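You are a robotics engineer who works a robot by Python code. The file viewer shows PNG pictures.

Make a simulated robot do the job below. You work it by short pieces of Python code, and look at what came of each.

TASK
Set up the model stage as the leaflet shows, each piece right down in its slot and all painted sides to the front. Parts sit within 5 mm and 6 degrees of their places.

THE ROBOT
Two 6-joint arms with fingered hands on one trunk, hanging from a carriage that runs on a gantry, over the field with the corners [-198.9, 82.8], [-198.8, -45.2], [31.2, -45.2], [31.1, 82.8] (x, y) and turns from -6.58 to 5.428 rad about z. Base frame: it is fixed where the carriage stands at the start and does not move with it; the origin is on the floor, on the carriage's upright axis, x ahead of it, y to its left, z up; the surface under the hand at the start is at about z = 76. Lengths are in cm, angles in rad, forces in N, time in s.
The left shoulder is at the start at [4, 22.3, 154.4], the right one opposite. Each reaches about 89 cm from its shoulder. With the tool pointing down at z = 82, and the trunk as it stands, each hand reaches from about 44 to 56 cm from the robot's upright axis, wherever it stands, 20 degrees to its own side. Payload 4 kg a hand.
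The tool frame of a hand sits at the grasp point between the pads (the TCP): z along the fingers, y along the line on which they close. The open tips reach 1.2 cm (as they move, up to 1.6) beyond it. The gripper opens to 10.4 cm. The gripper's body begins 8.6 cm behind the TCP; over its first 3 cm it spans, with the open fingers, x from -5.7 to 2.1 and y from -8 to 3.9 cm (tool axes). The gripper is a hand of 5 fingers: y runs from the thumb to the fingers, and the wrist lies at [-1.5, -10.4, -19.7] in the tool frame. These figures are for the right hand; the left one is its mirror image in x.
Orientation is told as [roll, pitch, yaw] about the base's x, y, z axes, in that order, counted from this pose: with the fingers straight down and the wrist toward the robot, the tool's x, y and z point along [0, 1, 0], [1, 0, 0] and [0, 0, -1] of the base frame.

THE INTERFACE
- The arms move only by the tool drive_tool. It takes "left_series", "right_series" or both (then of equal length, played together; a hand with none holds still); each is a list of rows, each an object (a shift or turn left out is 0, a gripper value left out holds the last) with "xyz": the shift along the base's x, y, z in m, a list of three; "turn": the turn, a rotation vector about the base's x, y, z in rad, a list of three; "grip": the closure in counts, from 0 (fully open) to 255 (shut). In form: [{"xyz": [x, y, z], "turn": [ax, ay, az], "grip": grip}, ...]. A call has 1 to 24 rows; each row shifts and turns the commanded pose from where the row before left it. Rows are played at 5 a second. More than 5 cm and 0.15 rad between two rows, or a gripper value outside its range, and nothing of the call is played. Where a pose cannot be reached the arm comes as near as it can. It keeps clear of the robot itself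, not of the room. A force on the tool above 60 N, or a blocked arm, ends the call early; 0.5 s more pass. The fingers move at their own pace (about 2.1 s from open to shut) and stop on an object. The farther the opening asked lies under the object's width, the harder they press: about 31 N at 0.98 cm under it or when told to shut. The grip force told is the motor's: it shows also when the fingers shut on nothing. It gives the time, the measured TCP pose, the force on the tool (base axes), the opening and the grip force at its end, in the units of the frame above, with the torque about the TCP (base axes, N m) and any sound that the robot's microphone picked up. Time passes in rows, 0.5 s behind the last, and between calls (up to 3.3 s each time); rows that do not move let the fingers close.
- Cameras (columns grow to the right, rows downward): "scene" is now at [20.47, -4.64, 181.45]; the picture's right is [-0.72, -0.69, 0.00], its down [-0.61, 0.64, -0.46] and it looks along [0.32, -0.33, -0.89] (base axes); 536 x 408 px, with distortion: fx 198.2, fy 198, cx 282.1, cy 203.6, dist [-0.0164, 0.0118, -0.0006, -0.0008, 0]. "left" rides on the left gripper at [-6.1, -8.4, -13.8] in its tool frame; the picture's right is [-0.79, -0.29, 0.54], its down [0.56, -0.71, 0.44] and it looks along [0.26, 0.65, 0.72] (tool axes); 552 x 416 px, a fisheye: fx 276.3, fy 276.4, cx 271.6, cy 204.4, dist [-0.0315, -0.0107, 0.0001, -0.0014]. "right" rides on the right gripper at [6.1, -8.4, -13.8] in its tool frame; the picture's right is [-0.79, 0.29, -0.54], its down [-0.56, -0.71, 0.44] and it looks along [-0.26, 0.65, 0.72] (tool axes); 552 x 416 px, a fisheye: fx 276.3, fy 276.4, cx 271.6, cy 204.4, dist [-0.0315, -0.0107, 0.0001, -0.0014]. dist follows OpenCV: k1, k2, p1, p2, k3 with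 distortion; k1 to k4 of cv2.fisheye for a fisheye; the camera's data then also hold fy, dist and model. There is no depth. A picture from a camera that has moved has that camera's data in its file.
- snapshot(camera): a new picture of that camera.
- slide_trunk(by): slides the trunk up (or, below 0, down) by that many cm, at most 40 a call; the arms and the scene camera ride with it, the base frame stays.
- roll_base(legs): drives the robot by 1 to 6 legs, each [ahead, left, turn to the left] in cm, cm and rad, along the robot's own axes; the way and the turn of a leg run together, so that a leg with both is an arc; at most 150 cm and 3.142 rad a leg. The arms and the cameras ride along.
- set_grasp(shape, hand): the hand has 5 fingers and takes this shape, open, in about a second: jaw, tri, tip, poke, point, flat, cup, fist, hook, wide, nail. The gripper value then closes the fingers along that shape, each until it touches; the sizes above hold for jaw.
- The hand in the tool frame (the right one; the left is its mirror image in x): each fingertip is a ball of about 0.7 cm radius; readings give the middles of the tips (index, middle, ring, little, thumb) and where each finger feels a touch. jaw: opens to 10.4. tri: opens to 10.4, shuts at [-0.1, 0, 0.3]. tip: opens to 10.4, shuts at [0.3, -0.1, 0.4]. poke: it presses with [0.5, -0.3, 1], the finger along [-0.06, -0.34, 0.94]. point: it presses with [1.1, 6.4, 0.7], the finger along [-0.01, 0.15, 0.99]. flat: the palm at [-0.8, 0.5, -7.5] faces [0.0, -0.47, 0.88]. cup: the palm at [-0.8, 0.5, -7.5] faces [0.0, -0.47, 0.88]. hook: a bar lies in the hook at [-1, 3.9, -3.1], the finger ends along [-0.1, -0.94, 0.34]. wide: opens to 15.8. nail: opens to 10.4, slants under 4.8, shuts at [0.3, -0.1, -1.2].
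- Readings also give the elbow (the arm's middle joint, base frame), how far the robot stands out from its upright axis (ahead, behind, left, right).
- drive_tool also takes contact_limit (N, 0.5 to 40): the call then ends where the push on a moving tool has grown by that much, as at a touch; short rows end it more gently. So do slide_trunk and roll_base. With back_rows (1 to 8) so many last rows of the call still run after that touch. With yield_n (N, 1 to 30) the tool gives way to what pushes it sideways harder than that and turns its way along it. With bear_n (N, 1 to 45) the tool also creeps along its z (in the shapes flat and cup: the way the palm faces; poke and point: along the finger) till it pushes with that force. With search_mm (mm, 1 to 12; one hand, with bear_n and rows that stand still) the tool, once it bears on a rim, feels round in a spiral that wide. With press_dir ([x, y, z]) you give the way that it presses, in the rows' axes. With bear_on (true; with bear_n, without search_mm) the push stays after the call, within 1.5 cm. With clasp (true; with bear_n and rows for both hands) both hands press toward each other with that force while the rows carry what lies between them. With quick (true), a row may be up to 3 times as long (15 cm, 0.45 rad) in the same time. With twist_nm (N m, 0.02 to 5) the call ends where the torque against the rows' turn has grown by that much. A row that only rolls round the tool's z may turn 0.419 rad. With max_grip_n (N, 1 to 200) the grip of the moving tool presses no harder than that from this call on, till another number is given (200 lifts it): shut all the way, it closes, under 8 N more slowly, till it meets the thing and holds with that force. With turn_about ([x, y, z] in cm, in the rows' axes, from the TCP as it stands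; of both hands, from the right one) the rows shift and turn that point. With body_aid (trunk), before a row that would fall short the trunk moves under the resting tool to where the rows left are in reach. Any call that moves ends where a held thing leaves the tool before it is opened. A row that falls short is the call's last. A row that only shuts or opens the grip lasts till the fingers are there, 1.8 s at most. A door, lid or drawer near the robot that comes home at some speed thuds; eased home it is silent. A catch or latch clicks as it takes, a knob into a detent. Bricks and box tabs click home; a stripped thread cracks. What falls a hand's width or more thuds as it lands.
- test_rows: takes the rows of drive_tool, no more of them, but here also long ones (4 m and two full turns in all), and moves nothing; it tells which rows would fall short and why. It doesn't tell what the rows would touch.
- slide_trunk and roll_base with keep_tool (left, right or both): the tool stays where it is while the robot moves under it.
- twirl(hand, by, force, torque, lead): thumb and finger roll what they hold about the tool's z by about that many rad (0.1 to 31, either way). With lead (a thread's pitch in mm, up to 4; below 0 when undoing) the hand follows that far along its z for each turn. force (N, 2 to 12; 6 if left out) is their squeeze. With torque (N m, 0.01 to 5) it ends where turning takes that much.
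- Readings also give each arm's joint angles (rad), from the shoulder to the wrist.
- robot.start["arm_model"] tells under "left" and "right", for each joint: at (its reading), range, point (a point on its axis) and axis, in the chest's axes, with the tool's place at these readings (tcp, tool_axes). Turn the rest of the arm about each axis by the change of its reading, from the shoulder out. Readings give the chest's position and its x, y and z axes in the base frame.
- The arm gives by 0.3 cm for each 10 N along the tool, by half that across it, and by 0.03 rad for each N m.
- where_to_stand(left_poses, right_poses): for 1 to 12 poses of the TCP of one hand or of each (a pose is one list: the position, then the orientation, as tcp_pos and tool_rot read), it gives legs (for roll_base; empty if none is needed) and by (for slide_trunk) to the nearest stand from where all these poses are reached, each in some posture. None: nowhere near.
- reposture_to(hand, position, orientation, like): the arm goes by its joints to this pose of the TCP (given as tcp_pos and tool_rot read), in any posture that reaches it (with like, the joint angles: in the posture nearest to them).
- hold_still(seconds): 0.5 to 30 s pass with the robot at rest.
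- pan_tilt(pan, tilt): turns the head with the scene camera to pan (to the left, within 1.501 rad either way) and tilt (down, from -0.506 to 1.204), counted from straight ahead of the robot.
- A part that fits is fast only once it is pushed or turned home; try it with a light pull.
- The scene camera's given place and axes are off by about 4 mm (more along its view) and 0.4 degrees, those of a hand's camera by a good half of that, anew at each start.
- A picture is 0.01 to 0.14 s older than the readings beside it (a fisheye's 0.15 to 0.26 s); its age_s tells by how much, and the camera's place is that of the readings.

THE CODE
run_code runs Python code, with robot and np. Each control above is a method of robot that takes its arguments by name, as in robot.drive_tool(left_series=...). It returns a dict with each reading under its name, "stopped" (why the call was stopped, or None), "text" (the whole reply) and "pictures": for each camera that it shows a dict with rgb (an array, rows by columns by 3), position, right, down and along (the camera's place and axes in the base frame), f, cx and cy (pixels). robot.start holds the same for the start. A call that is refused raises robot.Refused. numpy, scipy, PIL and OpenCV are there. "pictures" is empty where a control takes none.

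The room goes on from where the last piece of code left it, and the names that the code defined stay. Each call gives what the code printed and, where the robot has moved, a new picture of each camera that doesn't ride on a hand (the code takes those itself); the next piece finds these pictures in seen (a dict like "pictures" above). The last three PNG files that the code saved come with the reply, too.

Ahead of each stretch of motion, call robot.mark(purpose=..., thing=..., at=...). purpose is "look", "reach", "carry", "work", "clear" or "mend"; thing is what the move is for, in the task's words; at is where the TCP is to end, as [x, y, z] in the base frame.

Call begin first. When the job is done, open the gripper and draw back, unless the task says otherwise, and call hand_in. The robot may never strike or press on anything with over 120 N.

Request:
begin()

```text
The code runs in /workdir/runs/start0.
t: 0.0
left_tcp_pos: [59.16, 42.34, 107.02]
left_tool_rot: [0.0, 0.0, 0.0]
left_ft_force: [-0.2, 0.4, -0.5]
left_wrist_torque: [0.01, -0.01, -0.02]
left_gripper_width: 10.35
left_gripper_force: 0.1
left_shape: jaw
left_fingertips: [[-1.14, 5.82, 0.29], [1.01, 5.9, 0.4], [3.09, 5.96, -0.06], [5.42, 5.52, -1.79], [-0.01, -5.92, 0.23]]
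left_joint angles: [0.37, 0.354, 0.0, 1.339, 0.389, -1.077, -0.091]
left_elbow: [18.48, 34.14, 125.16]
right_tcp_pos: [28.05, -40.31, 107.19]
right_tool_rot: [0.0, 0.0, -0.001]
right_ft_force: [-0.5, -0.5, 0.0]
right_wrist_torque: [0.01, 0.01, 0.04]
right_gripper_width: 10.35
right_gripper_force: 0.0
right_shape: jaw
right_fingertips: [[1.14, 5.84, 0.24], [-1.06, 5.87, 0.44], [-3.07, 5.93, 0.02], [-5.52, 5.55, -1.84], [0.05, -5.93, 0.19]]
right_joint angles: [-0.927, 0.977, 0.0, 2.173, -0.002, -0.6, 0.979]
right_elbow: [-9.46, -51.17, 140.54]
trunk travel left (down, up): [-71.7, 8.3]
robot x, y, heading: [-0.05, -0.22, -0.007]
stands out: [66.8, 17.2, 48.7, 59.0]
chest position: [-0.08, -0.03, 154.39]
chest axes: [[1.0, 0.0, 0.0], [0.0, 1.0, 0.0], [0.0, 0.0, 1.0]]
head pan, tilt: [-0.805, 1.089]
at 0 s; pictures: scene
```

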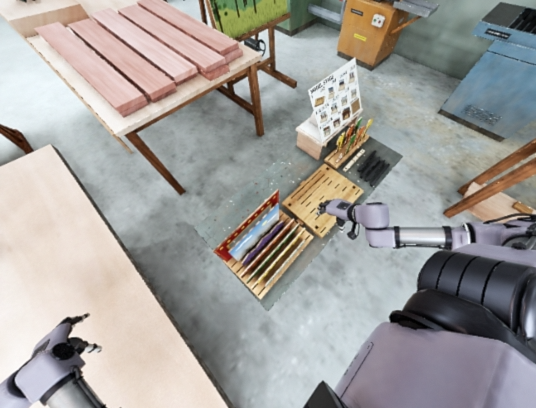

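```python
import numpy as np, cv2, json
from PIL import Image
s=robot.start
for k,v in s.items():
    if k not in('pictures',): print(k, v if k!='text' else '')
p=s['pictures']['scene']
print({k:v for k,v in p.items() if k!='rgb'})
def save(img,name,scale=1,crop=None):
    im=Image.fromarray(img)
    if crop: im=im.crop(crop)
    if scale!=1: im=im.resize((int(im.width*scale),int(im.height*scale)),Image.BICUBIC)
    im.save(name)
save(p['rgb'],'a.png',5,(190,40,420,320))
L=robot.snapshot(camera='left');R=robot.snapshot(camera='right')
print(L.keys())
save(R['pictures']['right']['rgb'],'r.png',2)
save(L['pictures']['left']['rgb'],'l.png',2)
print({k:v for k,v in R['pictures']['right'].items() if k!='rgb'})
```

```text
stopped None
text 
t 0.0
left_tcp_pos [59.16, 42.34, 107.02]
left_tool_rot [0.0, 0.0, 0.0]
left_ft_force [-0.2, 0.4, -0.5]
left_wrist_torque [0.01, -0.01, -0.02]
left_gripper_width 10.35
left_gripper_force 0.1
left_shape jaw
left_fingertips [[-1.14, 5.82, 0.29], [1.01, 5.9, 0.4], [3.09, 5.96, -0.06], [5.42, 5.52, -1.79], [-0.01, -5.92, 0.23]]
left_joint angles [0.37, 0.354, 0.0, 1.339, 0.389, -1.077, -0.091]
left_elbow [18.48, 34.14, 125.16]
right_tcp_pos [28.05, -40.31, 107.19]
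right_tool_rot [0.0, 0.0, -0.001]
right_ft_force [-0.5, -0.5, 0.0]
right_wrist_torque [0.01, 0.01, 0.04]
right_gripper_width 10.35
right_gripper_force 0.0
right_shape jaw
right_fingertips [[1.14, 5.84, 0.24], [-1.06, 5.87, 0.44], [-3.07, 5.93, 0.02], [-5.52, 5.55, -1.84], [0.05, -5.93, 0.19]]
right_joint angles [-0.927, 0.977, 0.0, 2.173, -0.002, -0.6, 0.979]
right_elbow [-9.46, -51.17, 140.54]
trunk travel left (down, up) [-71.7, 8.3]
robot x, y, heading [-0.05, -0.22, -0.007]
stands out [66.8, 17.2, 48.7, 59.0]
chest position [-0.08, -0.03, 154.39]
chest axes [[1.0, 0.0, 0.0], [0.0, 1.0, 0.0], [0.0, 0.0, 1.0]]
head pan, tilt [-0.805, 1.089]
arm_model {'left': {'at': [0.36914, 0.35448, 0.0, 1.33867, 0.38868, -1.07774, -0.09058], 'range': [[-1.15192, 2.96706], [-0.40143, 2.56563], [0.0, 0.0], [0.03491, 2.51327], [-2.86234, 2.86234], [-2.00713, 2.00713], [-3.00197, 3.00197]], 'point': [[4.0, 15.24, 0.0], [4.0, 22.3, 0.0], [7.49, 25.88, -9.03], [18.47, 34.24, -29.0], [28.56, 36.05, -30.35], [48.8, 43.96, -27.54], [52.11, 43.96, -31.93]], 'axis': [[0.0, -1.0, 0.0], [0.9326, 0.0, 0.3609], [0.0, 0.0, 0.0], [0.1252, -0.9378, -0.3237], [-0.9855, -0.0798, -0.15], [0.0724, -0.9959, 0.0545], [-0.6019, -0.0001, 0.7986]], 'slides': [False, False, False, False, False, False, False], 'tcp': [59.25, 42.46, -47.26], 'tool_axes': [[-0.0001, 1.0, 0.0], [1.0, 0.0001, 0.0001], [0.0001, 0.0, -1.0]]}, 'right': {'at': [-0.92694, 0.97826, 0.0, 2.17241, -0.00227, -0.60004, 0.98], 'range': [[-1.15192, 2.96706], [-0.40143, 2.56563], [0.0, 0.0], [0.03491, 2.51327], [-2.86234, 2.86234], [-2.00713, 2.00713], [-3.00197, 3.00197]], 'point': [[4.0, -15.23, 0.0], [4.0, -22.3, 0.0], [-0.61, -30.86, -3.46], [-9.55, -50.85, -13.96], [-2.25, -48.27, -20.8], [17.61, -41.9, -27.54], [20.92, -41.9, -31.93]], 'axis':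 [[0.0, -1.0, 0.0], [-0.6003, 0.0, 0.7998], [0.0, 0.0, 0.0], [0.6634, -0.5585, 0.4979], [0.7477, 0.4695, -0.4696], [0.6635, -0.5569, 0.4996], [0.6018, 0.0006, -0.7986]], 'slides': [False, False, False, False, False, False, False], 'tcp': [28.05, -40.39, -47.27], 'tool_axes': [[-0.0005, 1.0, 0.0004], [1.0, 0.0005, 0.0], [0.0, 0.0004, -1.0]]}}
{'position': array([ 20.47,  -4.64, 181.45]), 'right': array([-0.7202, -0.6938,  0.    ]), 'down': array([-0.6148,  0.6382, -0.4635]), 'along': array([ 0.3215, -0.3338, -0.8861]), 'f': 198.2, 'cx': 282.1, 'cy': 203.6, 'fy': 198.0, 'dist': array([-0.0164,  0.0118, -0.0006, -0.0008,  0.    ]), 'model': 'radial', 'age_s': 0.038}
dict_keys(['stopped', 'text', 'taken', 'pictures'])
{'position': array([ 19.66, -34.15, 120.9 ]), 'right': array([ 0.2899, -0.7888,  0.542 ]), 'down': array([-0.7059, -0.5586, -0.4355]), 'along': array([ 0.6463, -0.2564, -0.7188]), 'f': 276.3, 'cx': 271.6, 'cy': 204.4, 'fy': 276.4, 'dist': array([-0.0315, -0.0107,  0.0001, -0.0014]), 'model': 'fisheye', 'age_s': 0.219}
at 0 s; pictures: a.png, r.png, l.png
```

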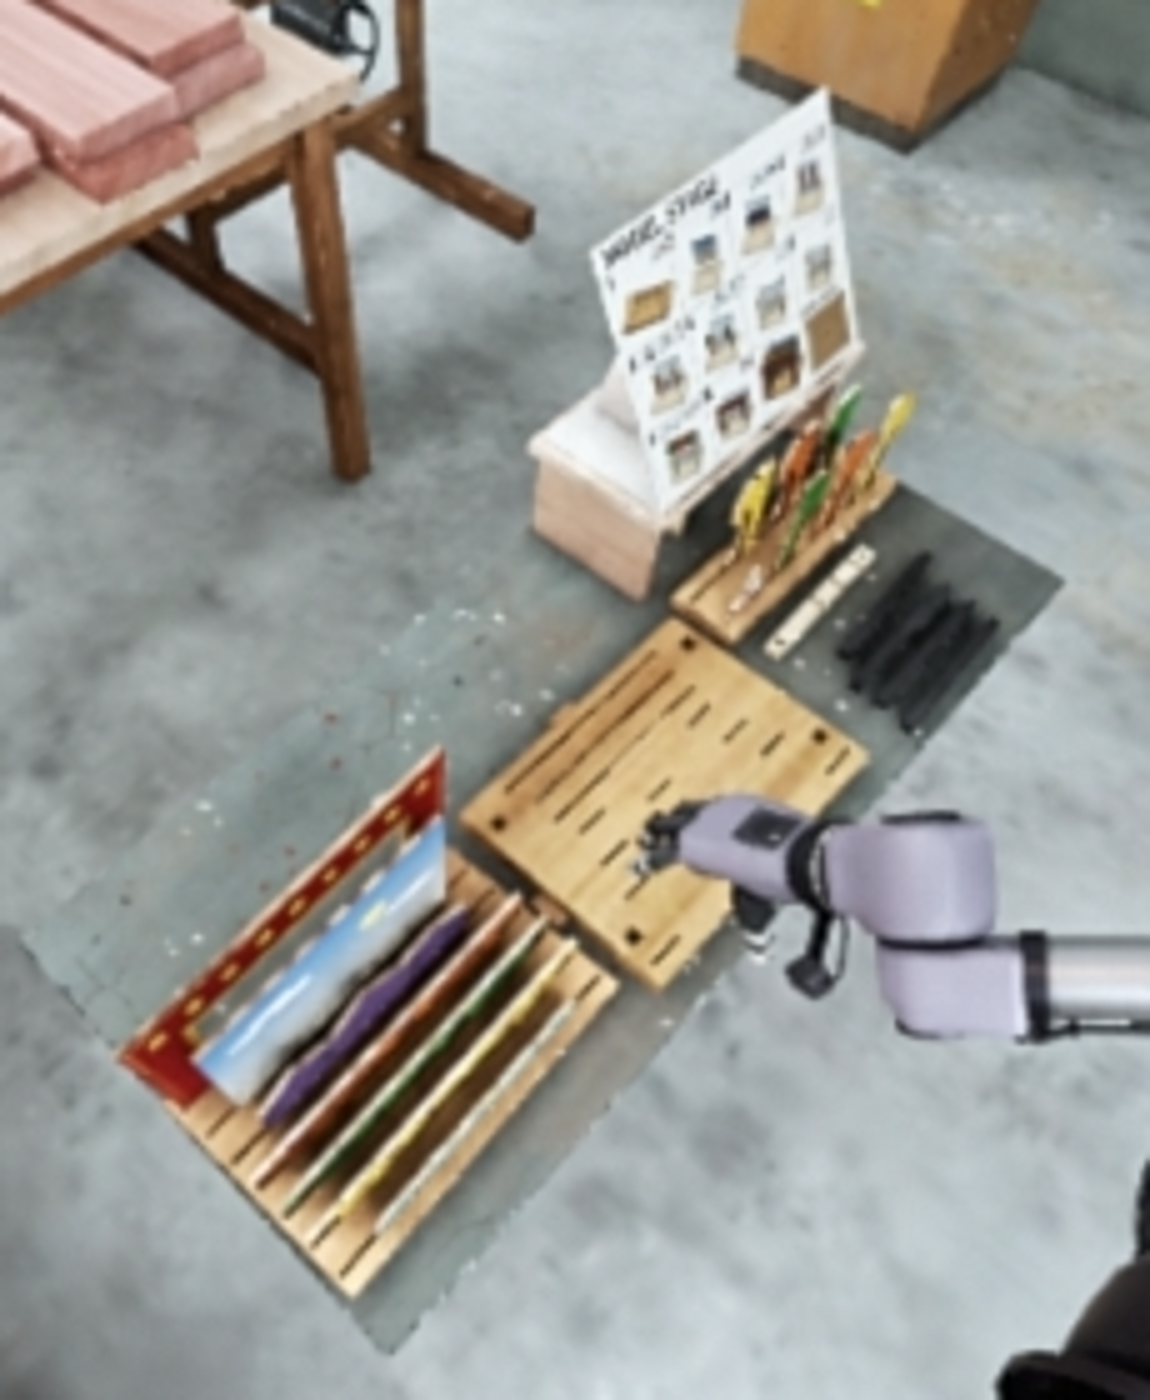

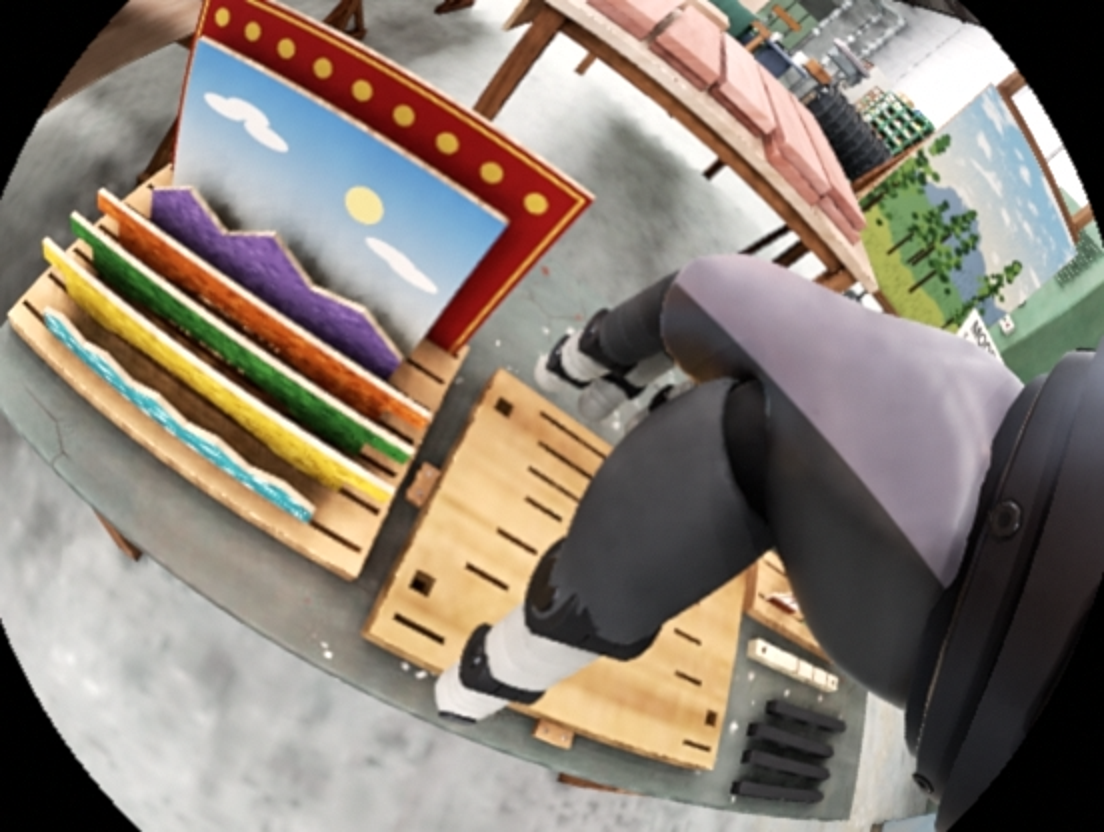

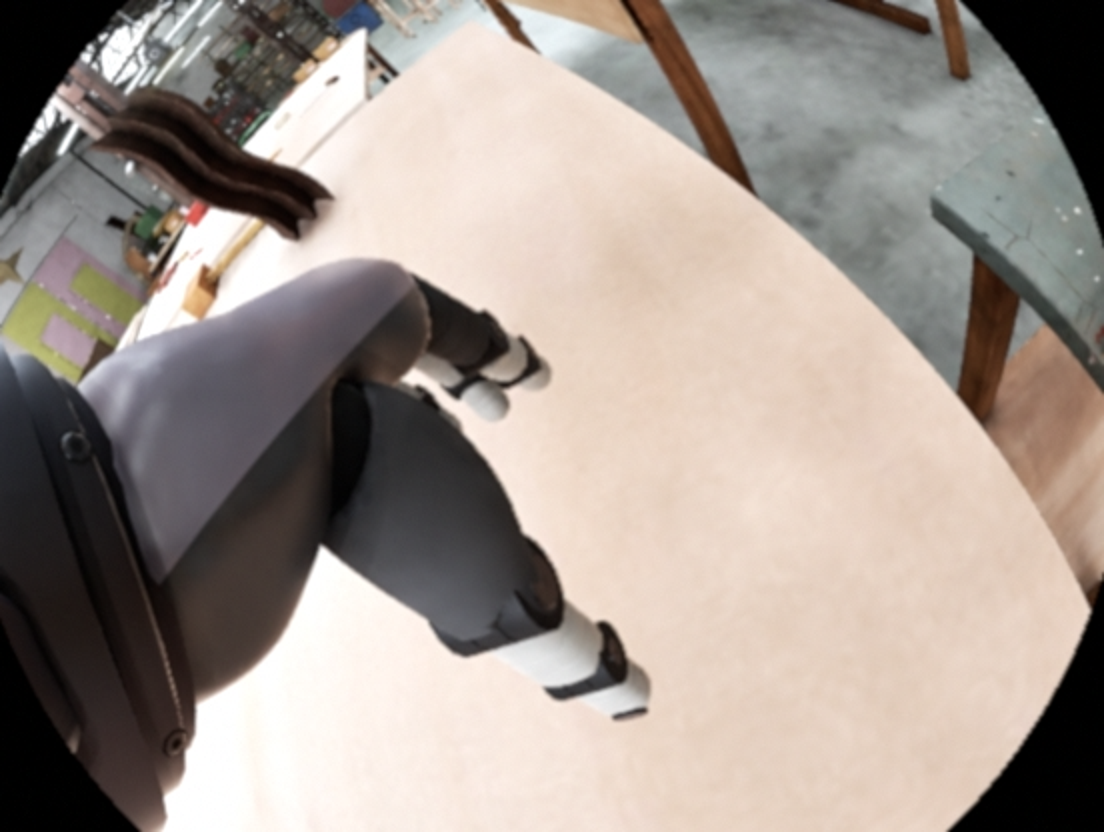

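```python
def Rcam(p): return np.array([p['right'],p['down'],p['along']])
def Kof(p): return np.array([[p['f'],0,p['cx']],[0,p.get('fy',p['f']),p['cy']],[0,0,1.]])
def proj(p,P):
    P=np.atleast_2d(np.asarray(P,float))
    C=(P-np.array(p['position']))@Rcam(p).T
    d=np.array(p['dist'],float)
    if p['model']=='fisheye':
        r=np.hypot(C[:,0],C[:,1]); th=np.arctan2(r,C[:,2])
        thd=th*(1+d[0]*th**2+d[1]*th**4+d[2]*th**6+d[3]*th**8)
        s=thd/np.maximum(r,1e-9)
        x=C[:,0]*s;y=C[:,1]*s
    else:
        z=np.where(C[:,2]>1e-3,C[:,2],1e-3)
        x0=C[:,0]/z;y0=C[:,1]/z;r2=x0*x0+y0*y0
        k=1+d[0]*r2+d[1]*r2**2+d[4]*r2**3
        x=x0*k+2*d[2]*x0*y0+d[3]*(r2+2*x0*x0); y=y0*k+d[2]*(r2+2*y0*y0)+2*d[3]*x0*y0
    return np.c_[x*p['f']+p['cx'],y*p.get('fy',p['f'])+p['cy']]
def ray(p,uv):
    uv=np.atleast_2d(np.asarray(uv,float))
    d=np.array(p['dist'],float)
    if p['model']=='fisheye':
        x=(uv[:,0]-p['cx'])/p['f'];y=(uv[:,1]-p['cy'])/p.get('fy',p['f'])
        thd=np.hypot(x,y);th=thd.copy()
        for _ in range(20):
            f=th*(1+d[0]*th**2+d[1]*th**4+d[2]*th**6+d[3]*th**8)-thd
            fp=1+3*d[0]*th**2+5*d[1]*th**4+7*d[2]*th**6+9*d[3]*th**8
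            th-=f/fp
        s=np.sin(th)/np.maximum(thd,1e-9)
        C=np.c_[x*s,y*s,np.cos(th)]
    else:
        n=cv2.undistortPoints(uv.reshape(-1,1,2),Kof(p),d).reshape(-1,2)
        C=np.c_[n,np.ones(len(n))];C/=np.linalg.norm(C,axis=1)[:,None]
    return C@Rcam(p)
def onz(p,uv,z):
    d=ray(p,uv);o=np.array(p['position'])
    return o+d*((z-o[2])/d[:,2])[:,None]
def onplane(p,uv,P0,n):
    d=ray(p,uv);o=np.array(p['position']);n=np.array(n,float)
    return o+d*(((np.array(P0)-o)@n)/(d@n))[:,None]
def tri(obs):
    A=np.zeros((3,3));b=np.zeros(3)
    for p,uv in obs:
        d=ray(p,uv)[0];M=np.eye(3)-np.outer(d,d);A+=M;b+=M@np.array(p['position'])
    X=np.linalg.solve(A,b)
    return X,[np.round(proj(p,X)[0]-np.array(uv),1) for p,uv in obs]
def rect(p,O,U,V,ur,vr,ppc,interp=cv2.INTER_CUBIC):
    # picture of the plane O+u*U+v*V ; u to the right, v up
    us=np.arange(ur[0],ur[1],1/ppc);vs=np.arange(vr[1],vr[0],-1/ppc)
    uu,vv=np.meshgrid(us,vs)
    P=np.array(O,float)+uu.reshape(-1,1)*np.array(U,float)+vv.reshape(-1,1)*np.array(V,float)
    m=proj(p,P).astype(np.float32).reshape(*uu.shape,2)
    return cv2.remap(p['rgb'],m[...,0],m[...,1],interp)
def grid(img,ur,vr,ppc,step,col=(255,0,255),lines=False):
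    img=np.ascontiguousarray(img.copy())
    for u in np.arange(np.ceil(ur[0]/step)*step,ur[1],step):
        x=int(round((u-ur[0])*ppc));cv2.putText(img,f'{u:g}',(x+2,12),0,0.4,col,1)
        if lines: cv2.line(img,(x,0),(x,img.shape[0]),col,1)
        else: cv2.line(img,(x,0),(x,8),col,1)
        for v in np.arange(np.ceil(vr[0]/step)*step,vr[1],step):
            y=int(round((vr[1]-v)*ppc));cv2.circle(img,(x,y),1,col,-1)
    for v in np.arange(np.ceil(vr[0]/step)*step,vr[1],step):
        y=int(round((vr[1]-v)*ppc));cv2.putText(img,f'{v:g}',(2,y-2),0,0.4,col,1)
        if lines: cv2.line(img,(0,y),(img.shape[1],y),col,1)
    return img
def top(p,z,xr,yr,ppc,step=5):
    # up = +x, right = -y ; labels: horizontal = -y
    ur=(-yr[1],-yr[0])
    im=rect(p,[0,0,z],[0,-1,0],[1,0,0],ur,xr,ppc)
    return grid(im,ur,xr,ppc,step)
S0=robot.start['pictures']['scene'];R0=R['pictures']['right'];L0=L['pictures']['left']
Image.fromarray(top(S0,76,(0,100),(-125,15),9,10)).save('a.png')
Image.fromarray(top(R0,76,(0,100),(-125,15),9,10)).save('b.png')
```

```text
at 0 s; pictures: a.png, b.png
```

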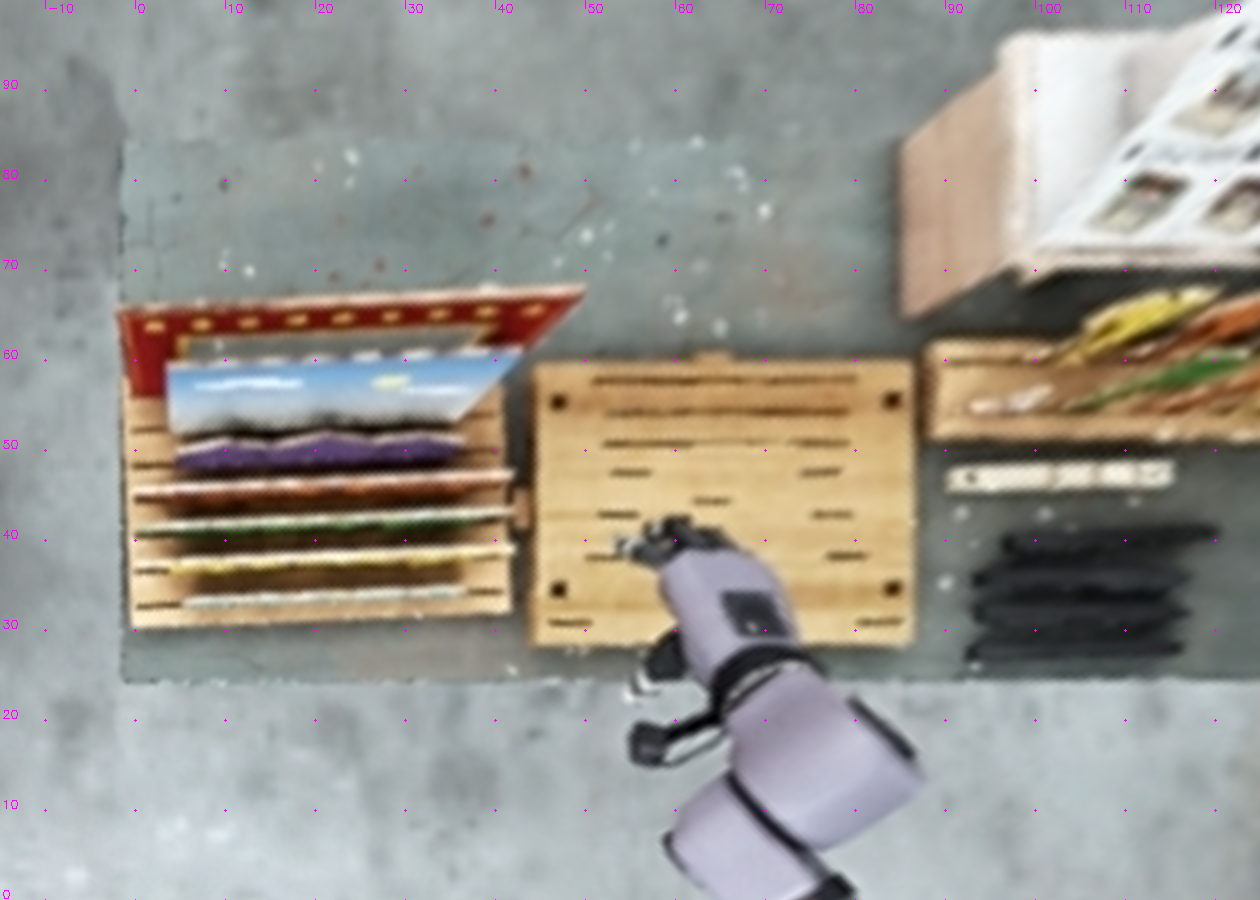

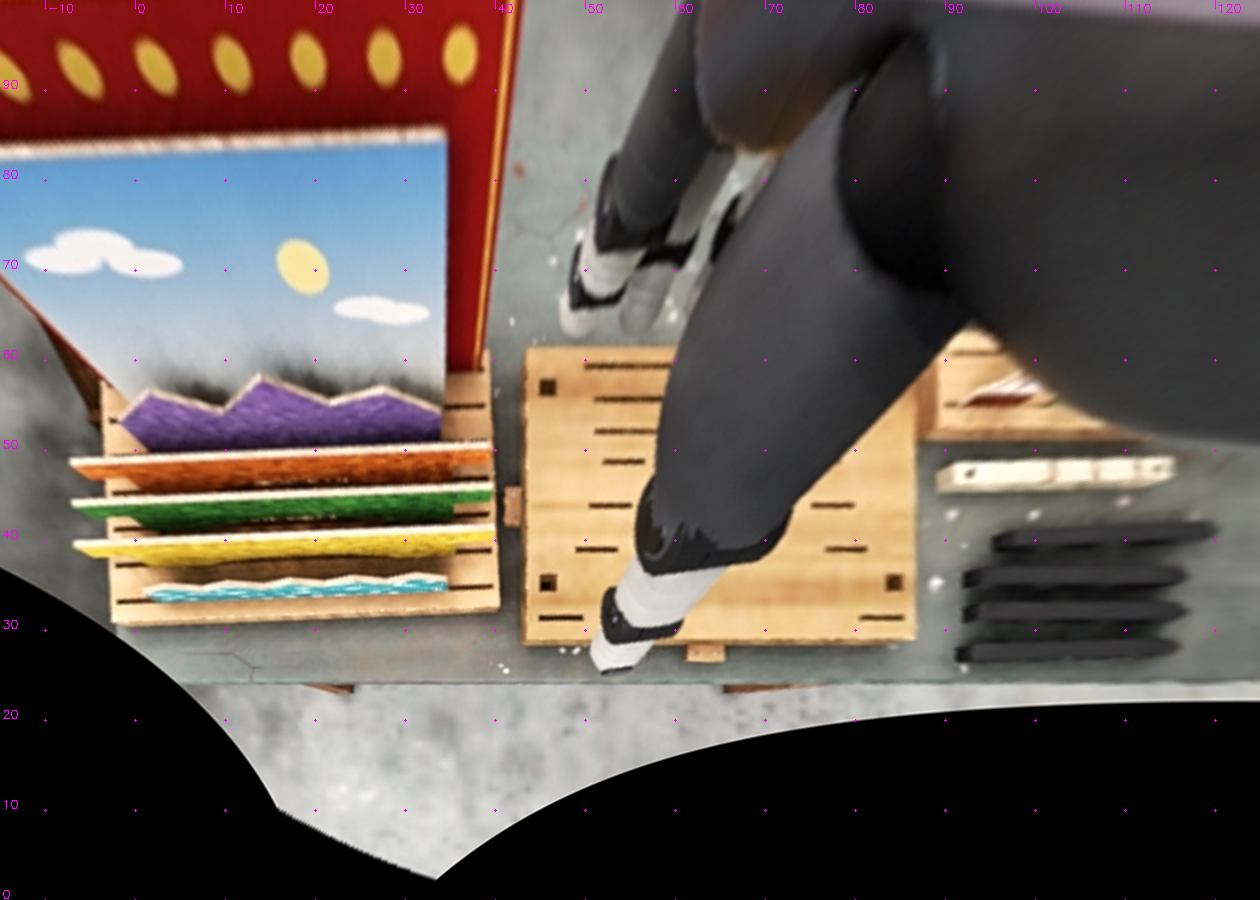

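```python
def px(X,Y,s,ox=0,oy=0): return np.array([(X+0.5)/s-0.5+ox,(Y+0.5)/s-0.5+oy])
a=lambda X,Y:px(X,Y,5,190,40); b=lambda X,Y:px(X,Y,2)
for n,u,v in [('prosc TR',a(442,748),b(594,197)),('sky TR',a(443,815),b(509,219)),('sky TL',a(192,1055),b(198,38)),
  ('hole BL',a(499,822),b(504,406)),('hole FL',a(633,936),b(422,583)),('hole FR',a(819,737),b(711,718)),
  ('orange R',a(517,897),b(431,412)),('orange L',a(256,1180),b(100,190)),('rack FR',a(617,985),b(354,578)),('post4',a(912,728),b(735,790))]:
    print(n,*tri([(S0,u),(R0,v)]))
save(S0['rgb'],'a.png',10,(295,50,410,190))
```

```text
prosc TR [ 55.60651525 -38.22929407 102.72941522] [array([-0.2,  0.3]), array([1.3, 0.3])]
sky TR [ 51.87710593 -34.47376246  99.22879032] [array([-0.2,  0.5]), array([1.8, 0.2])]
sky TL [51.04663607 -3.77700817 98.62331961] [array([0.1, 1. ]), array([ 2.3, -0.7])]
hole BL [ 53.86605002 -45.12300524  80.15280078] [array([-0.3,  0.6]), array([2. , 0.3])]
hole FL [ 33.72056638 -44.82798439  80.92719543] [array([-0.1,  0.5]), array([ 1.8, -0.1])]
hole FR [ 34.54580487 -82.61082912  77.69238715] [array([-0.4, -0.1]), array([0.2, 0.9])]
orange R [ 44.97260705 -38.36342464  84.7746406 ] [array([-0. ,  0.1]), array([0.4, 0. ])]
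orange L [43.23266842 -0.6094133  84.40251406] [array([0., 0.]), array([ 0.1, -0. ])]
rack FR [ 31.59916074 -39.99277183  79.57737751] [array([0. , 0.3]), array([ 1.1, -0.3])]
post4 [ 27.20734897 -95.56722281  73.33558713] [array([-0.3, -0.2]), array([-0.1,  0.7])]
at 0 s; pictures: a.png
```

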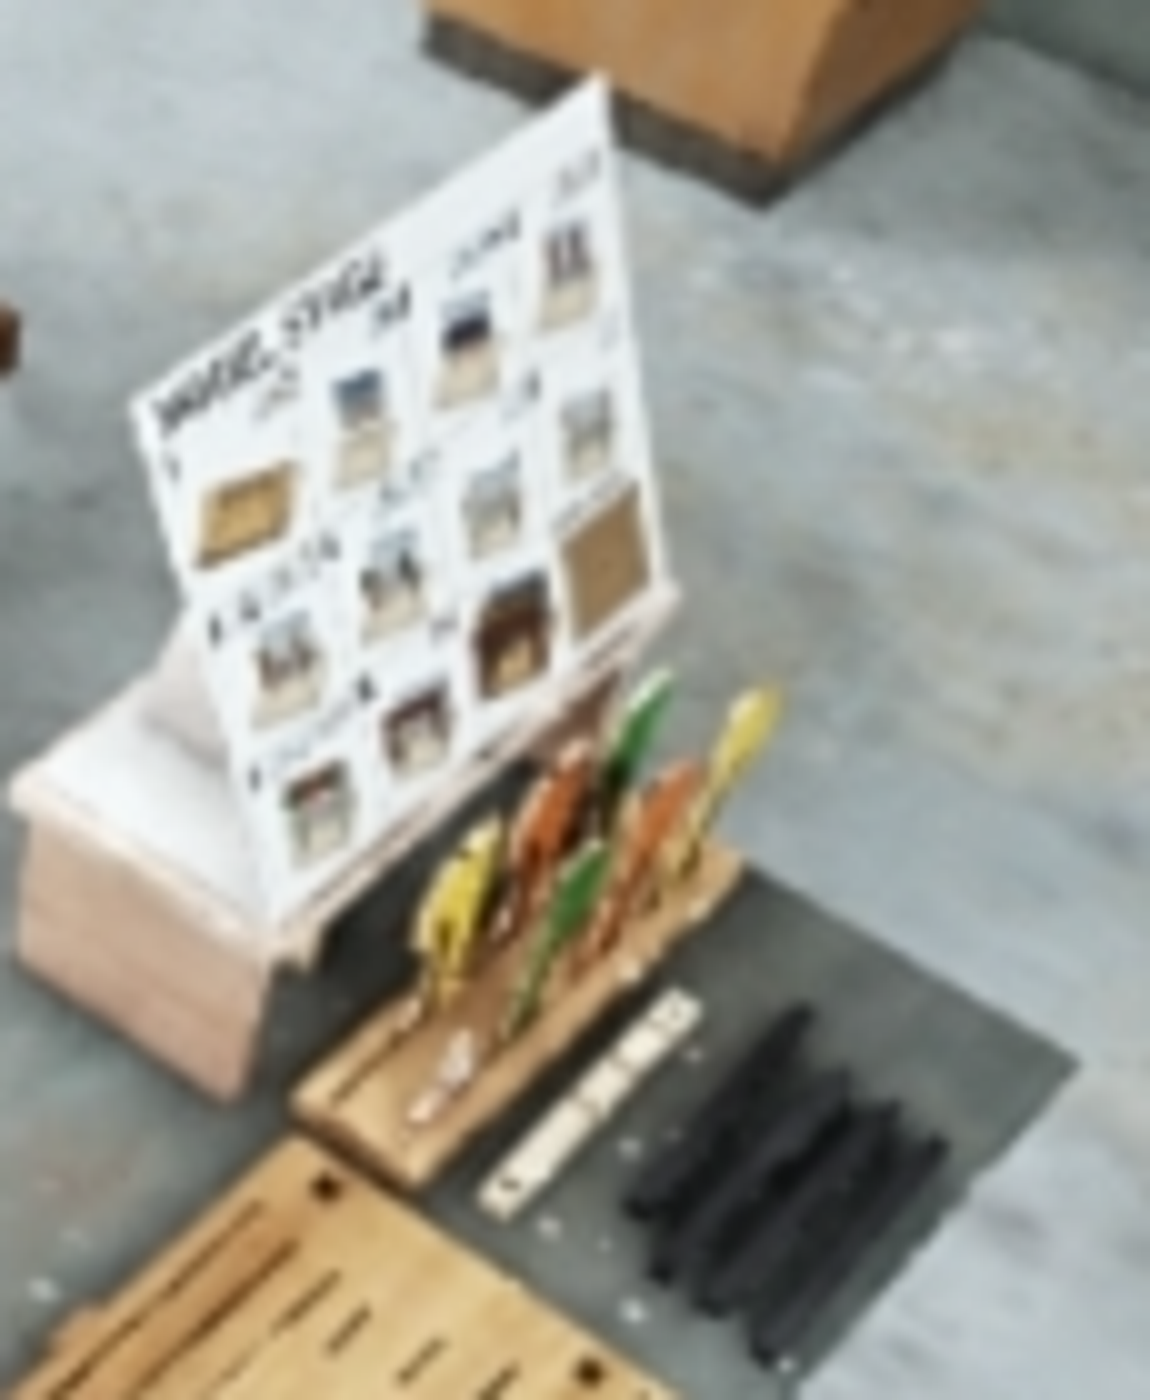

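```python
from scipy.spatial.transform import Rotation as Rot
from scipy.optimize import least_squares
AM=robot.start['arm_model']
R00=np.array([[0,1,0],[1,0,0],[0,0,-1.]]).T  # columns: tool axes at rpy 0
def Rtool(rpy): return Rot.from_euler('xyz',rpy).as_matrix()@R00
def rpy_of(Rm): return Rot.from_matrix(Rm@R00.T).as_euler('xyz')
IDX=[0,1,3,4,5,6]
def fk(h,q,full=False):
    m=AM[h];Rm=np.eye(3);t=np.zeros(3);pts=[]
    for i in range(7):
        pt=np.array(m['point'][i]);pts.append(Rm@pt+t)
        if i==2: continue
        ax=np.array(m['axis'][i]);ax/=np.linalg.norm(ax)
        Ri=Rot.from_rotvec(ax*(q[i]-m['at'][i])).as_matrix()
        t=t+Rm@(pt-Ri@pt);Rm=Rm@Ri
    T=Rm@np.array(m['tcp'])+t;A=Rm@np.array(m['tool_axes']).T
    return (T,A,pts) if full else (T,A)
def ik(h,P,Rm,chest,head=0,q0=None,tries=1):
    Rz=Rot.from_euler('z',head).as_matrix()
    Pc=Rz.T@(np.array(P)-np.array(chest));Rc=Rz.T@Rm
    rg=np.array(AM[h]['range'])[IDX]
    def f(x):
        q=np.zeros(7);q[IDX]=x;T,A=fk(h,q)
        return np.r_[T-Pc,30*Rot.from_matrix(A@Rc.T).as_rotvec()]
    best=None;rs=np.random.RandomState(0)
    for k in range(tries):
        x0=np.array(q0 if q0 is not None else AM[h]['at'])[IDX] if k==0 else rs.uniform(rg[:,0],rg[:,1])
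        r=least_squares(f,np.clip(x0,rg[:,0]+1e-3,rg[:,1]-1e-3),bounds=(rg[:,0],rg[:,1]),max_nfev=60)
        e=np.linalg.norm(r.fun)
        if best is None or e<best[1]-1e-3:
            q=np.zeros(7);q[IDX]=r.x;best=(q,e)
        if e<0.02: break
    q=best[0];marg=np.min(np.minimum(q[IDX]-rg[:,0],rg[:,1]-q[IDX]))
    return q,best[1],marg
np.set_printoptions(precision=2,suppress=True,linewidth=160)
import time
t0=time.time()
for cx,cz in [(0,154),(0,140),(-8,140),(-8,130)]:
  print('chest',cx,cz)
  for n,P in [('rack sky',[51,-20,98]),('rack wave',[34,-20,82]),('sky',[56,-65,98]),('wave',[48,-65,82]),('prosc',[31,-65,103]),('post',[28,-105,77]),('wing',[56,-115,96]),('beam',[46,-102,77])]:
    q,e,m=ik('right',P,Rtool([0,0,0]),[cx,-45,cz])
    print('  ',n,q,round(e,2),round(m,2))
print(time.time()-t0)
```

```text
chest 0 154
   rack sky [ 0.79 -0.4   0.    0.11  2.81  0.34 -2.72] 13.17 0.0
   rack wave [ 0.15 -0.4   0.    0.52  2.71  0.1  -2.86] 13.04 0.0
   sky [ 0.23 -0.16  0.    1.31 -0.18 -0.89  0.05] 0.0 0.25
   wave [ 0.17 -0.12  0.    0.79 -0.33 -0.33  0.26] 0.0 0.28
   prosc [-0.5  -0.36  0.    2.17 -0.17 -1.01 -0.24] 0.0 0.04
   post [ 0.13  0.61  0.    0.38  1.91 -0.52 -1.65] 3.62 0.35
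   wing [ 0.7   0.65  0.    0.35  1.06 -0.65 -0.98] 7.34 0.31
   beam [ 0.41  0.47  0.    0.36  1.33 -0.39 -1.21] 7.48 0.32
chest 0 140
   rack sky [ 1.07 -0.4   0.    0.03  0.34 -0.61 -0.04] 26.42 0.0
   rack wave [ 0.15 -0.4   0.    0.64  2.86  0.16 -3.  ] 18.49 0.0
   sky [ 0.28 -0.21  0.    1.7  -0.2  -1.33 -0.03] 0.0 0.19
   wave [-0.01 -0.18  0.    1.53 -0.19 -0.88  0.01] 0.0 0.22
   prosc [-1.15  2.57  0.    2.51 -0.13 -1.07  2.63] 3.65 0.0
   post [-0.42  0.84  0.    1.29  1.39 -0.37 -0.6 ] 0.0 0.73
   wing [ 0.91  0.74  0.    0.35  0.92 -0.91 -0.9 ] 1.93 0.31
   beam [ 0.24  0.58  0.    0.84  1.02 -0.63 -0.67] 0.0 0.81
chest -8 140
   rack sky [ 1.12 -0.4   0.    0.03  0.25 -0.58  0.05] 23.24 0.0
   rack wave [ 0.69 -0.4   0.    0.03  2.84  0.18 -2.77] 15.56 0.0
   sky [ 0.5  -0.16  0.    1.36 -0.17 -1.21  0.04] 0.0 0.24
   wave [ 0.23 -0.15  0.    1.23 -0.19 -0.82  0.07] 0.0 0.25
   prosc [-1.13  2.57  0.    2.39 -0.18 -0.99  2.68] 2.37 0.0
   post [-0.12  0.74  0.    1.11  1.24 -0.54 -0.63] 0.0 1.03
   wing [ 0.98  0.65  0.    0.32  0.79 -0.81 -0.81] 6.43 0.29
   beam [ 0.64  0.5   0.    0.34  1.02 -0.57 -0.94] 2.08 0.3
chest -8 130
   rack sky [ 1.32 -0.4   0.    0.03  0.27 -0.83  0.14] 24.63 0.0
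   rack wave [ 0.84 -0.4   0.    0.03  2.86  0.39 -2.73] 20.47 0.0
   sky [-0.93  2.57  0.    1.85 -0.39 -0.35  2.97] 12.33 0.0
   wave [ 0.23 -0.19  0.    1.56 -0.19 -1.15  0.  ] 0.0 0.21
   prosc [-0.79  2.57  0.    2.51  0.06 -0.8   2.53] 2.09 0.0
   post [-0.43  1.01  0.    1.52  1.09 -0.47 -0.09] 0.0 0.72
   wing [-1.15  2.18  0.    1.16  0.98  0.24  1.24] 8.77 0.0
   beam [ 0.38  0.6   0.    0.97  0.81 -0.84 -0.44] 0.0 0.94
1.4821300506591797
at 0 s; pictures: none, as the robot has not moved
```

```python
c=lambda X,Y:px(X,Y,10,295,50)
B=onz(S0,c(232,1100),76)[0];print('stand foot',B)
T=onplane(S0,c(275,955),B,[0,1,0])[0];print(T)
zb=T[2]+1
uv=np.array([c(272,925),c(672,585),c(600,75),c(132,408)])
def f(x):
    O=np.array([x[0],x[1],zb]);U=np.array([np.sin(x[2]),-np.cos(x[2]),0]);V=np.array([np.cos(x[2])*np.sin(x[3]),np.sin(x[2])*np.sin(x[3]),np.cos(x[3])])
    return (proj(S0,[O,O+U*x[4],O+U*x[4]+V*x[5],O+V*x[5]])-uv).ravel()
r=least_squares(f,[65,-88,0,0.3,36,28]);print(r.x,r.fun)
print('other table',onz(S0,[[51,145],[230,408],[0,165]],76))
print('table',onz(S0,[a(1063,580),a(895,480),a(390,1352)],76))
for n,u in [('yellow L top',c(490,820)),('green back',c(668,675)),('yellow R',c(770,690))]:
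    print(n,onplane(S0,u,[57,0,0],[1,0,0]),onplane(S0,u,[53,0,0],[1,0,0]))
```

```text
stand foot [ 64.74 -85.58  76.  ]
[ 64.19 -85.58  90.03]
[ 65.21 -86.57   0.01   0.53  44.27  30.49] [ 0.3   0.1  -0.3  -0.15  0.28  0.18 -0.27 -0.13]
other table [[208.78  35.33  76.  ]
 [ 10.69  34.76  76.  ]
 [211.59  63.41  76.  ]]
table [[  24.85 -129.04   76.  ]
 [  52.06 -129.21   76.  ]
 [  24.4     1.07   76.  ]]
yellow L top [[ 57.   -93.51 100.04]] [[ 53.   -83.77 108.95]]
green back [[  57.   -112.68   98.83]] [[  53.   -100.85  107.88]]
yellow R [[  57.   -134.52   85.  ]] [[  53.   -120.3    95.56]]
at 0 s; pictures: none, as the robot has not moved
```

```python
CAMP=np.array([6.1,-8.4,-13.8])
Rt0=Rtool([0,0,-0.001])
CAMR=Rcam(R0)@Rt0   # rows: right, down, along in tool axes
print(CAMR, Rt0.T@(R0['position']-np.array([28.05,-40.31,107.19])))
def vcam(P,Rm):
    d=dict(R0);Rc=CAMR@Rm.T
    d.update(position=np.array(P)+Rm@CAMP,right=Rc[0],down=Rc[1],along=Rc[2]);return d
mask=np.zeros((416,552),np.uint8)
poly=np.array([(535,375),(560,335),(600,308),(680,265),(720,252),(850,295),(980,345),(1030,385),(1104,345),(1104,832),(935,832),(905,760),(903,710),(850,675),(800,615),(775,552),(670,620),(640,660),(595,660),(540,700),(470,722),(435,712),(440,680),(470,625),(525,605),(535,560),(565,530),(590,470),(620,435),(585,415),(575,395)])/2
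cv2.fillPoly(mask,[poly.astype(np.int32)],1)
yy,xx=np.mgrid[:416,:552];mask[np.hypot(xx-271.6,yy-204.4)>275]=1
mask[:3]=1;mask[-3:]=1;mask[:,:3]=1;mask[:,-3:]=1
from scipy.ndimage import distance_transform_edt as edt
DM=edt(mask==0)
def vis(cam,P):
    uv=np.round(proj(cam,P)).astype(int);ok=(uv[:,0]>=0)&(uv[:,0]<552)&(uv[:,1]>=0)&(uv[:,1]<416)
    o=np.zeros(len(uv));o[ok]=DM[uv[ok,1],uv[ok,0]];return o
LO=np.array([65.2,-86.6,91]);LU=np.array([0,-1,0.]);LV=np.array([np.sin(.53),0,np.cos(.53)])
LP=np.array([LO+LU*u+LV*v for u in np.linspace(1,43,8) for v in np.linspace(1,28,5)])
res=[]
for x in (42,46,50,54):
 for y in (-104,-110,-116,-122):
  for z in (107,111):
   for yaw in (-0.3,-0.5,-0.7,-0.9):
    for pit in (-0.3,-0.15,0,0.15):
     for rol in (-0.3,0,0.3):
      Rm=Rtool([rol,pit,yaw]);cam=vcam([x,y,z],Rm);v=vis(cam,LP)
      if v.min()>4:
        res.append((np.linalg.norm(LP-cam['position'],axis=1).mean(),x,y,z,rol,pit,yaw,v.min()))
res.sort()
for r_ in res[:14]:
    q,e,m=ik('right',r_[1:4],Rtool(r_[4:7]),[-2,-45,154.4],-0.6)
    print(np.array(r_),q,round(e,2),round(m,2))
```

```text
[[-0.79  0.29 -0.54]
 [-0.56 -0.71  0.44]
 [-0.26  0.65  0.72]] [  6.15  -8.4  -13.71]
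at 0 s; pictures: none, as the robot has not moved
```

```python
res=[]
for x in (34,38,42,46,50,54):
 for y in (-98,-104,-110,-116,-122):
  for z in (107,111,115):
   for yaw in (-0.3,-0.5,-0.7,-0.9,-1.1):
    for pit in (-0.45,-0.3,-0.15,0,0.15,0.3):
     for rol in (-0.6,-0.3,0,0.3,0.6):
      Rm=Rtool([rol,pit,yaw]);cam=vcam([x,y,z],Rm);v=vis(cam,LP)
      if v.min()>1:
        res.append((np.linalg.norm(LP-cam['position'],axis=1).mean(),x,y,z,rol,pit,yaw,v.min()))
res.sort();print(len(res))
for r_ in res[:30]:
    q,e,m=ik('right',r_[1:4],Rtool(r_[4:7]),[-2,-45,154.4],-0.6)
    print(np.array(r_),q,round(e,2),round(m,2))
```

```text
448
[ 40.41  54.   -98.   111.     0.3   -0.45  -1.1    1.41] [ 0.68 -0.22  0.    0.54 -1.41 -0.42  1.69] 0.0 0.18
[ 41.7   54.   -98.   115.     0.    -0.45  -0.9   10.63] [ 0.71 -0.29  0.    0.66 -1.18 -0.58  1.13] 0.0 0.11
[  42.05   50.   -104.    111.      0.6    -0.3    -1.1     2.83] [ 0.64 -0.09  0.    0.82 -0.16 -0.36  0.74] 0.0 0.31
[ 42.24  54.   -98.   115.     0.3   -0.3   -1.1    2.83] [ 0.72 -0.28  0.    0.75 -0.81 -0.63  1.09] 0.0 0.12
[ 42.32  50.   -98.   111.     0.    -0.45  -0.9    1.41] [ 0.57 -0.26  0.    0.79 -1.18 -0.54  1.12] 0.0 0.14
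[ 42.33  54.   -98.   115.     0.3   -0.45  -1.1    8.54] [ 0.65 -0.27  0.    0.74 -1.13 -0.5   1.35] 0.0 0.13
[  42.56   50.   -104.    115.      0.6     0.3    -1.1     2.  ] [ 1.02 -0.01  0.    0.51  0.25 -0.94  0.7 ] 0.0 0.39
[  42.65   50.   -104.    115.      0.     -0.45   -0.7     7.07] [ 0.65 -0.16  0.    0.91 -0.5  -0.51  0.42] 0.0 0.24
[ 42.94  50.   -98.   111.     0.3   -0.45  -1.1    5.  ] [ 0.52 -0.24  0.    0.84 -1.14 -0.45  1.36] 0.0 0.16
[ 42.98  50.   -98.   115.     0.3    0.15  -1.1    4.12] [ 0.84 -0.2   0.    0.81 -0.24 -1.11  0.78] 0.0 0.2
[  43.35   50.   -104.    115.      0.3    -0.45   -0.9    10.63] [ 0.62 -0.13  0.    0.96 -0.34 -0.46  0.55] 0.0 0.27
[  43.62   46.   -110.    107.      0.6    -0.45   -0.9     7.62] [ 0.76  0.15  0.    0.57  1.3  -0.33 -0.71] 0.0 0.54
[ 43.86  50.   -98.   115.     0.    -0.3   -0.9    5.66] [ 0.64 -0.3   0.    0.92 -0.8  -0.78  0.71] 0.0 0.1
[  43.88   46.   -104.    107.      0.6    -0.45   -1.1     1.41] [ 0.5  -0.05  0.    0.78 -0.52 -0.06  1.06] 0.38 0.35
[  43.9    46.   -110.    111.      0.3    -0.3    -0.7     2.83] [ 0.76  0.07  0.    0.78  0.41 -0.6  -0.08] 0.0 0.47
[ 44.05  50.   -98.   115.     0.    -0.45  -0.9    9.22] [ 0.56 -0.3   0.    0.94 -1.02 -0.63  0.9 ] 0.0 0.1
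[ 44.11  46.   -98.   107.     0.6    0.    -1.1    7.62] [ 0.51 -0.12  0.    1.06 -0.   -0.73  0.72] 0.0 0.29
[ 44.24  50.   -98.   115.     0.3   -0.15  -1.1    2.  ] [ 0.65 -0.26  0.    1.   -0.52 -0.87  0.82] 0.0 0.14
[  44.51   46.   -104.    111.      0.3    -0.45   -0.9     4.47] [ 0.5  -0.1   0.    1.04 -0.28 -0.42  0.51] 0.0 0.31
[ 44.59  50.   -98.   115.     0.3   -0.3   -1.1    5.66] [ 0.58 -0.28  0.    1.02 -0.69 -0.71  0.91] 0.0 0.12
[ 44.74  50.   -98.   115.     0.3   -0.45  -1.1   13.  ] [ 0.51 -0.28  0.    1.   -0.95 -0.55  1.1 ] 0.0 0.13
[  44.82   46.   -110.    111.      0.6    -0.3    -0.9     7.21] [ 0.72  0.11  0.    0.8   0.67 -0.51 -0.02] 0.0 0.52
[  44.98   46.   -110.    115.      0.6     0.3    -0.9     2.  ] [-1.15  2.57  0.    1.42  1.04  0.42  2.24] 17.5 0.0
[  44.99   46.   -116.    111.      0.3    -0.45   -0.5     2.83] [ 1.    0.22  0.    0.35  1.2  -0.56 -0.98] 2.38 0.32
[  45.02   46.   -110.    111.      0.6    -0.45   -0.9     2.83] [ 0.66  0.12  0.    0.86  0.83 -0.39 -0.22] 0.0 0.52
[  45.08   46.   -104.    111.      0.6    -0.3    -1.1     2.24] [ 0.5  -0.06  0.    1.07 -0.05 -0.47  0.65] 0.0 0.34
[  45.25   46.   -110.    115.      0.     -0.45   -0.5     5.  ] [ 0.66  0.03  0.    1.02  0.2  -0.59 -0.2 ] 0.0 0.43
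[  45.27   46.   -104.    115.      0.     -0.3    -0.7     2.24] [ 0.61 -0.14  0.    1.11 -0.3  -0.79  0.23] 0.0 0.26
[  45.28   46.   -104.    111.      0.6    -0.45   -1.1    10.05] [ 0.46 -0.07  0.    1.02 -0.21 -0.26  0.72] 0.0 0.33
[  45.51   46.   -104.    115.      0.     -0.45   -0.7     7.07] [ 0.53 -0.14  0.    1.14 -0.38 -0.6   0.28] 0.0 0.26
at 0 s; pictures: none, as the robot has not moved
```

```python
ST=dict(robot.start)
def upd(r,show=True):
    global ST
    for k,v in r.items():
        if k not in('pictures','text'): ST[k]=v
    if show:
        print('t',r.get('t'),'stopped',r.get('stopped'),'| R',r.get('right_tcp_pos'),r.get('right_tool_rot'),'F',r.get('right_ft_force'),'T',r.get('right_wrist_torque'),'w',r.get('right_gripper_width'),'gf',r.get('right_gripper_force'),'| base',r.get('robot x, y, heading'))
        ex={k:v for k,v in r.items() if k not in robot.start and k not in('pictures',)}
        if ex: print('   extra',ex)
    return r
def pose(h='right'): return np.array(ST[h+'_tcp_pos'],float),Rtool(ST[h+'_tool_rot'])
def path_rows(P0,R0_,wps,vmax=4.5,wmax=0.135,n=None,ease=True):
    # wps: list of (P, Rm or None, grip or None); one flowing series through them
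    Ps=[np.array(P0,float)];Rs=[R0_];Gs=[None]
    for w in wps:
        Ps.append(np.array(w[0],float));Rs.append(Rs[-1] if len(w)<2 or w[1] is None else w[1]);Gs.append(w[2] if len(w)>2 else None)
    Ls=[max(np.linalg.norm(Ps[i+1]-Ps[i])/vmax,np.linalg.norm(Rot.from_matrix(Rs[i+1]@Rs[i].T).as_rotvec())/wmax,1e-6) for i in range(len(wps))]
    cum=np.r_[0,np.cumsum(Ls)];tot=cum[-1]
    if n is None: n=int(np.ceil(tot+(1.0 if ease and tot>2 else 0)-1e-6))
    n=max(n,1)
    w=np.ones(n)
    if ease and n>=4: w[0]=0.55;w[-1]=0.45
    s=np.r_[0,np.cumsum(w)]/w.sum()*tot
    rows=[];Pp,Rp=Ps[0],Rs[0]
    for t in s[1:]:
        i=min(np.searchsorted(cum,t-1e-9)-1,len(wps)-1);i=max(i,0);u=(t-cum[i])/Ls[i]
        P=Ps[i]+u*(Ps[i+1]-Ps[i]);Rm=Rot.from_rotvec(u*Rot.from_matrix(Rs[i+1]@Rs[i].T).as_rotvec()).as_matrix()@Rs[i]
        row={'xyz':[float(v) for v in (P-Pp)/100],'turn':[float(v) for v in Rot.from_matrix(Rm@Rp.T).as_rotvec()]}
        if Gs[i+1] is not None: row['grip']=int(Gs[i+1])
        rows.append(row);Pp,Rp=P,Rm
    return rows
def go(wps,h='right',vmax=4.5,wmax=0.135,n=None,show=True,test=False,**kw):
    P,Rm=pose(h);rows=path_rows(P,Rm,wps,vmax,wmax,n)
    if test:
        t=robot.test_rows(**{h+'_series':rows[:24]});print(len(rows),t['text']);return
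    r=None
    while rows:
        r=upd(robot.drive_tool(**{h+'_series':rows[:24]},**kw),show);rows=rows[24:]
        if r['stopped']: break
    return r
def leg_to(x,y,th):
    x0,y0,t0=ST['robot x, y, heading'];d=np.array([x-x0,y-y0]);c_,s_=np.cos(t0),np.sin(t0)
    dl=np.array([c_*d[0]+s_*d[1],-s_*d[0]+c_*d[1]]);t=th-t0
    if abs(t)>1e-4:
        V=np.array([[np.sin(t),-(1-np.cos(t))],[1-np.cos(t),np.sin(t)]])/t;dl=np.linalg.solve(V,dl)
    return [float(dl[0]),float(dl[1]),float(t)]
PICS={}
def snap(cam,name=None):
    p=robot.snapshot(camera=cam)['pictures'][cam];p=dict(p)
    p['tcp']=pose('right' if cam!='left' else 'left');p['base']=list(ST['robot x, y, heading']);p['cam']=cam
    if name: PICS[name]=p
    return p
R0['tcp']=pose();PICS['R0']=R0;PICS['S0']=S0
lr=path_rows(*pose('left'),[([28,40,110],)],n=9)
rr=path_rows(*pose('right'),[([48,-34,116],Rtool([0.0,-0.15,-0.05]))],n=9)
print(robot.test_rows(left_series=lr,right_series=rr)['text'])
print(leg_to(0,-44,-0.6))
```

```text
left hand would fall short: row 8, 9 (row 8: the arm can't take that pose from this posture; short by 0.6 cm and 0.0 rad; the last pose is in reach with the trunk moved by 5.0 cm; with body_aid the robot looks for a place from which the rows are in reach)
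left fingertips at the last pose, as now bent (base frame): [[33.9, 39.0, 109.8], [34.0, 41.1, 109.7], [34.0, 43.2, 110.1], [33.6, 45.6, 111.9], [22.2, 40.1, 109.9]]
right fingertips at the last pose, as now bent (base frame): [[53.8, -33.3, 116.5], [53.8, -35.4, 116.4], [53.6, -37.5, 116.8], [52.9, -39.8, 118.5], [42.2, -33.8, 114.8]]
[13.326297109223875, -42.38241473266417, -0.593]
at 0 s; pictures: scene
```

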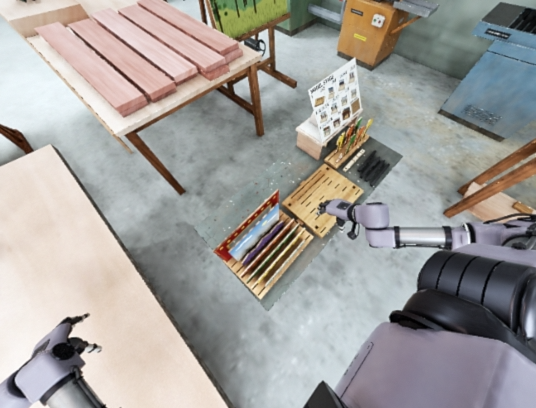

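```python
lr=path_rows(*pose('left'),[([31,41,110],)],n=8)
rr=path_rows(*pose('right'),[([46,-36,116],Rtool([0.0,-0.15,-0.05]))],n=8)
t=robot.test_rows(left_series=lr,right_series=rr)['text'];print(t)
if 'fall short' not in t:
    robot.mark(purpose='look',thing='leaflet',at=[50,-106,112])
    upd(robot.drive_tool(left_series=lr,right_series=rr))
    p=snap('right','R1')
    r=upd(robot.roll_base(legs=[leg_to(0,-44,-0.6)]));print(r['text'])
    upd(robot.pan_tilt(pan=0.0,tilt=1.0))
    S1=snap('scene','S1');R2=snap('right','R2')
    save(S1['rgb'],'a.png',2);save(R2['rgb'],'b.png',2);save(p['rgb'],'c.png',2)
```

```text
left hand would fall short: row 8 (row 8: the arm can't take that pose from this posture; short by 0.6 cm and 0.0 rad; the last pose is in reach with the trunk moved by 5.0 cm; with body_aid the robot looks for a place from which the rows are in reach)
left fingertips at the last pose, as now bent (base frame): [[36.9, 40.0, 109.8], [37.0, 42.1, 109.7], [37.0, 44.2, 110.1], [36.6, 46.6, 111.9], [25.2, 41.1, 109.9]]
right fingertips at the last pose, as now bent (base frame): [[51.8, -35.2, 116.5], [51.8, -37.3, 116.4], [51.6, -39.4, 116.8], [50.9, -41.8, 118.5], [40.2, -35.8, 114.8]]
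at 0 s; pictures: scene
```

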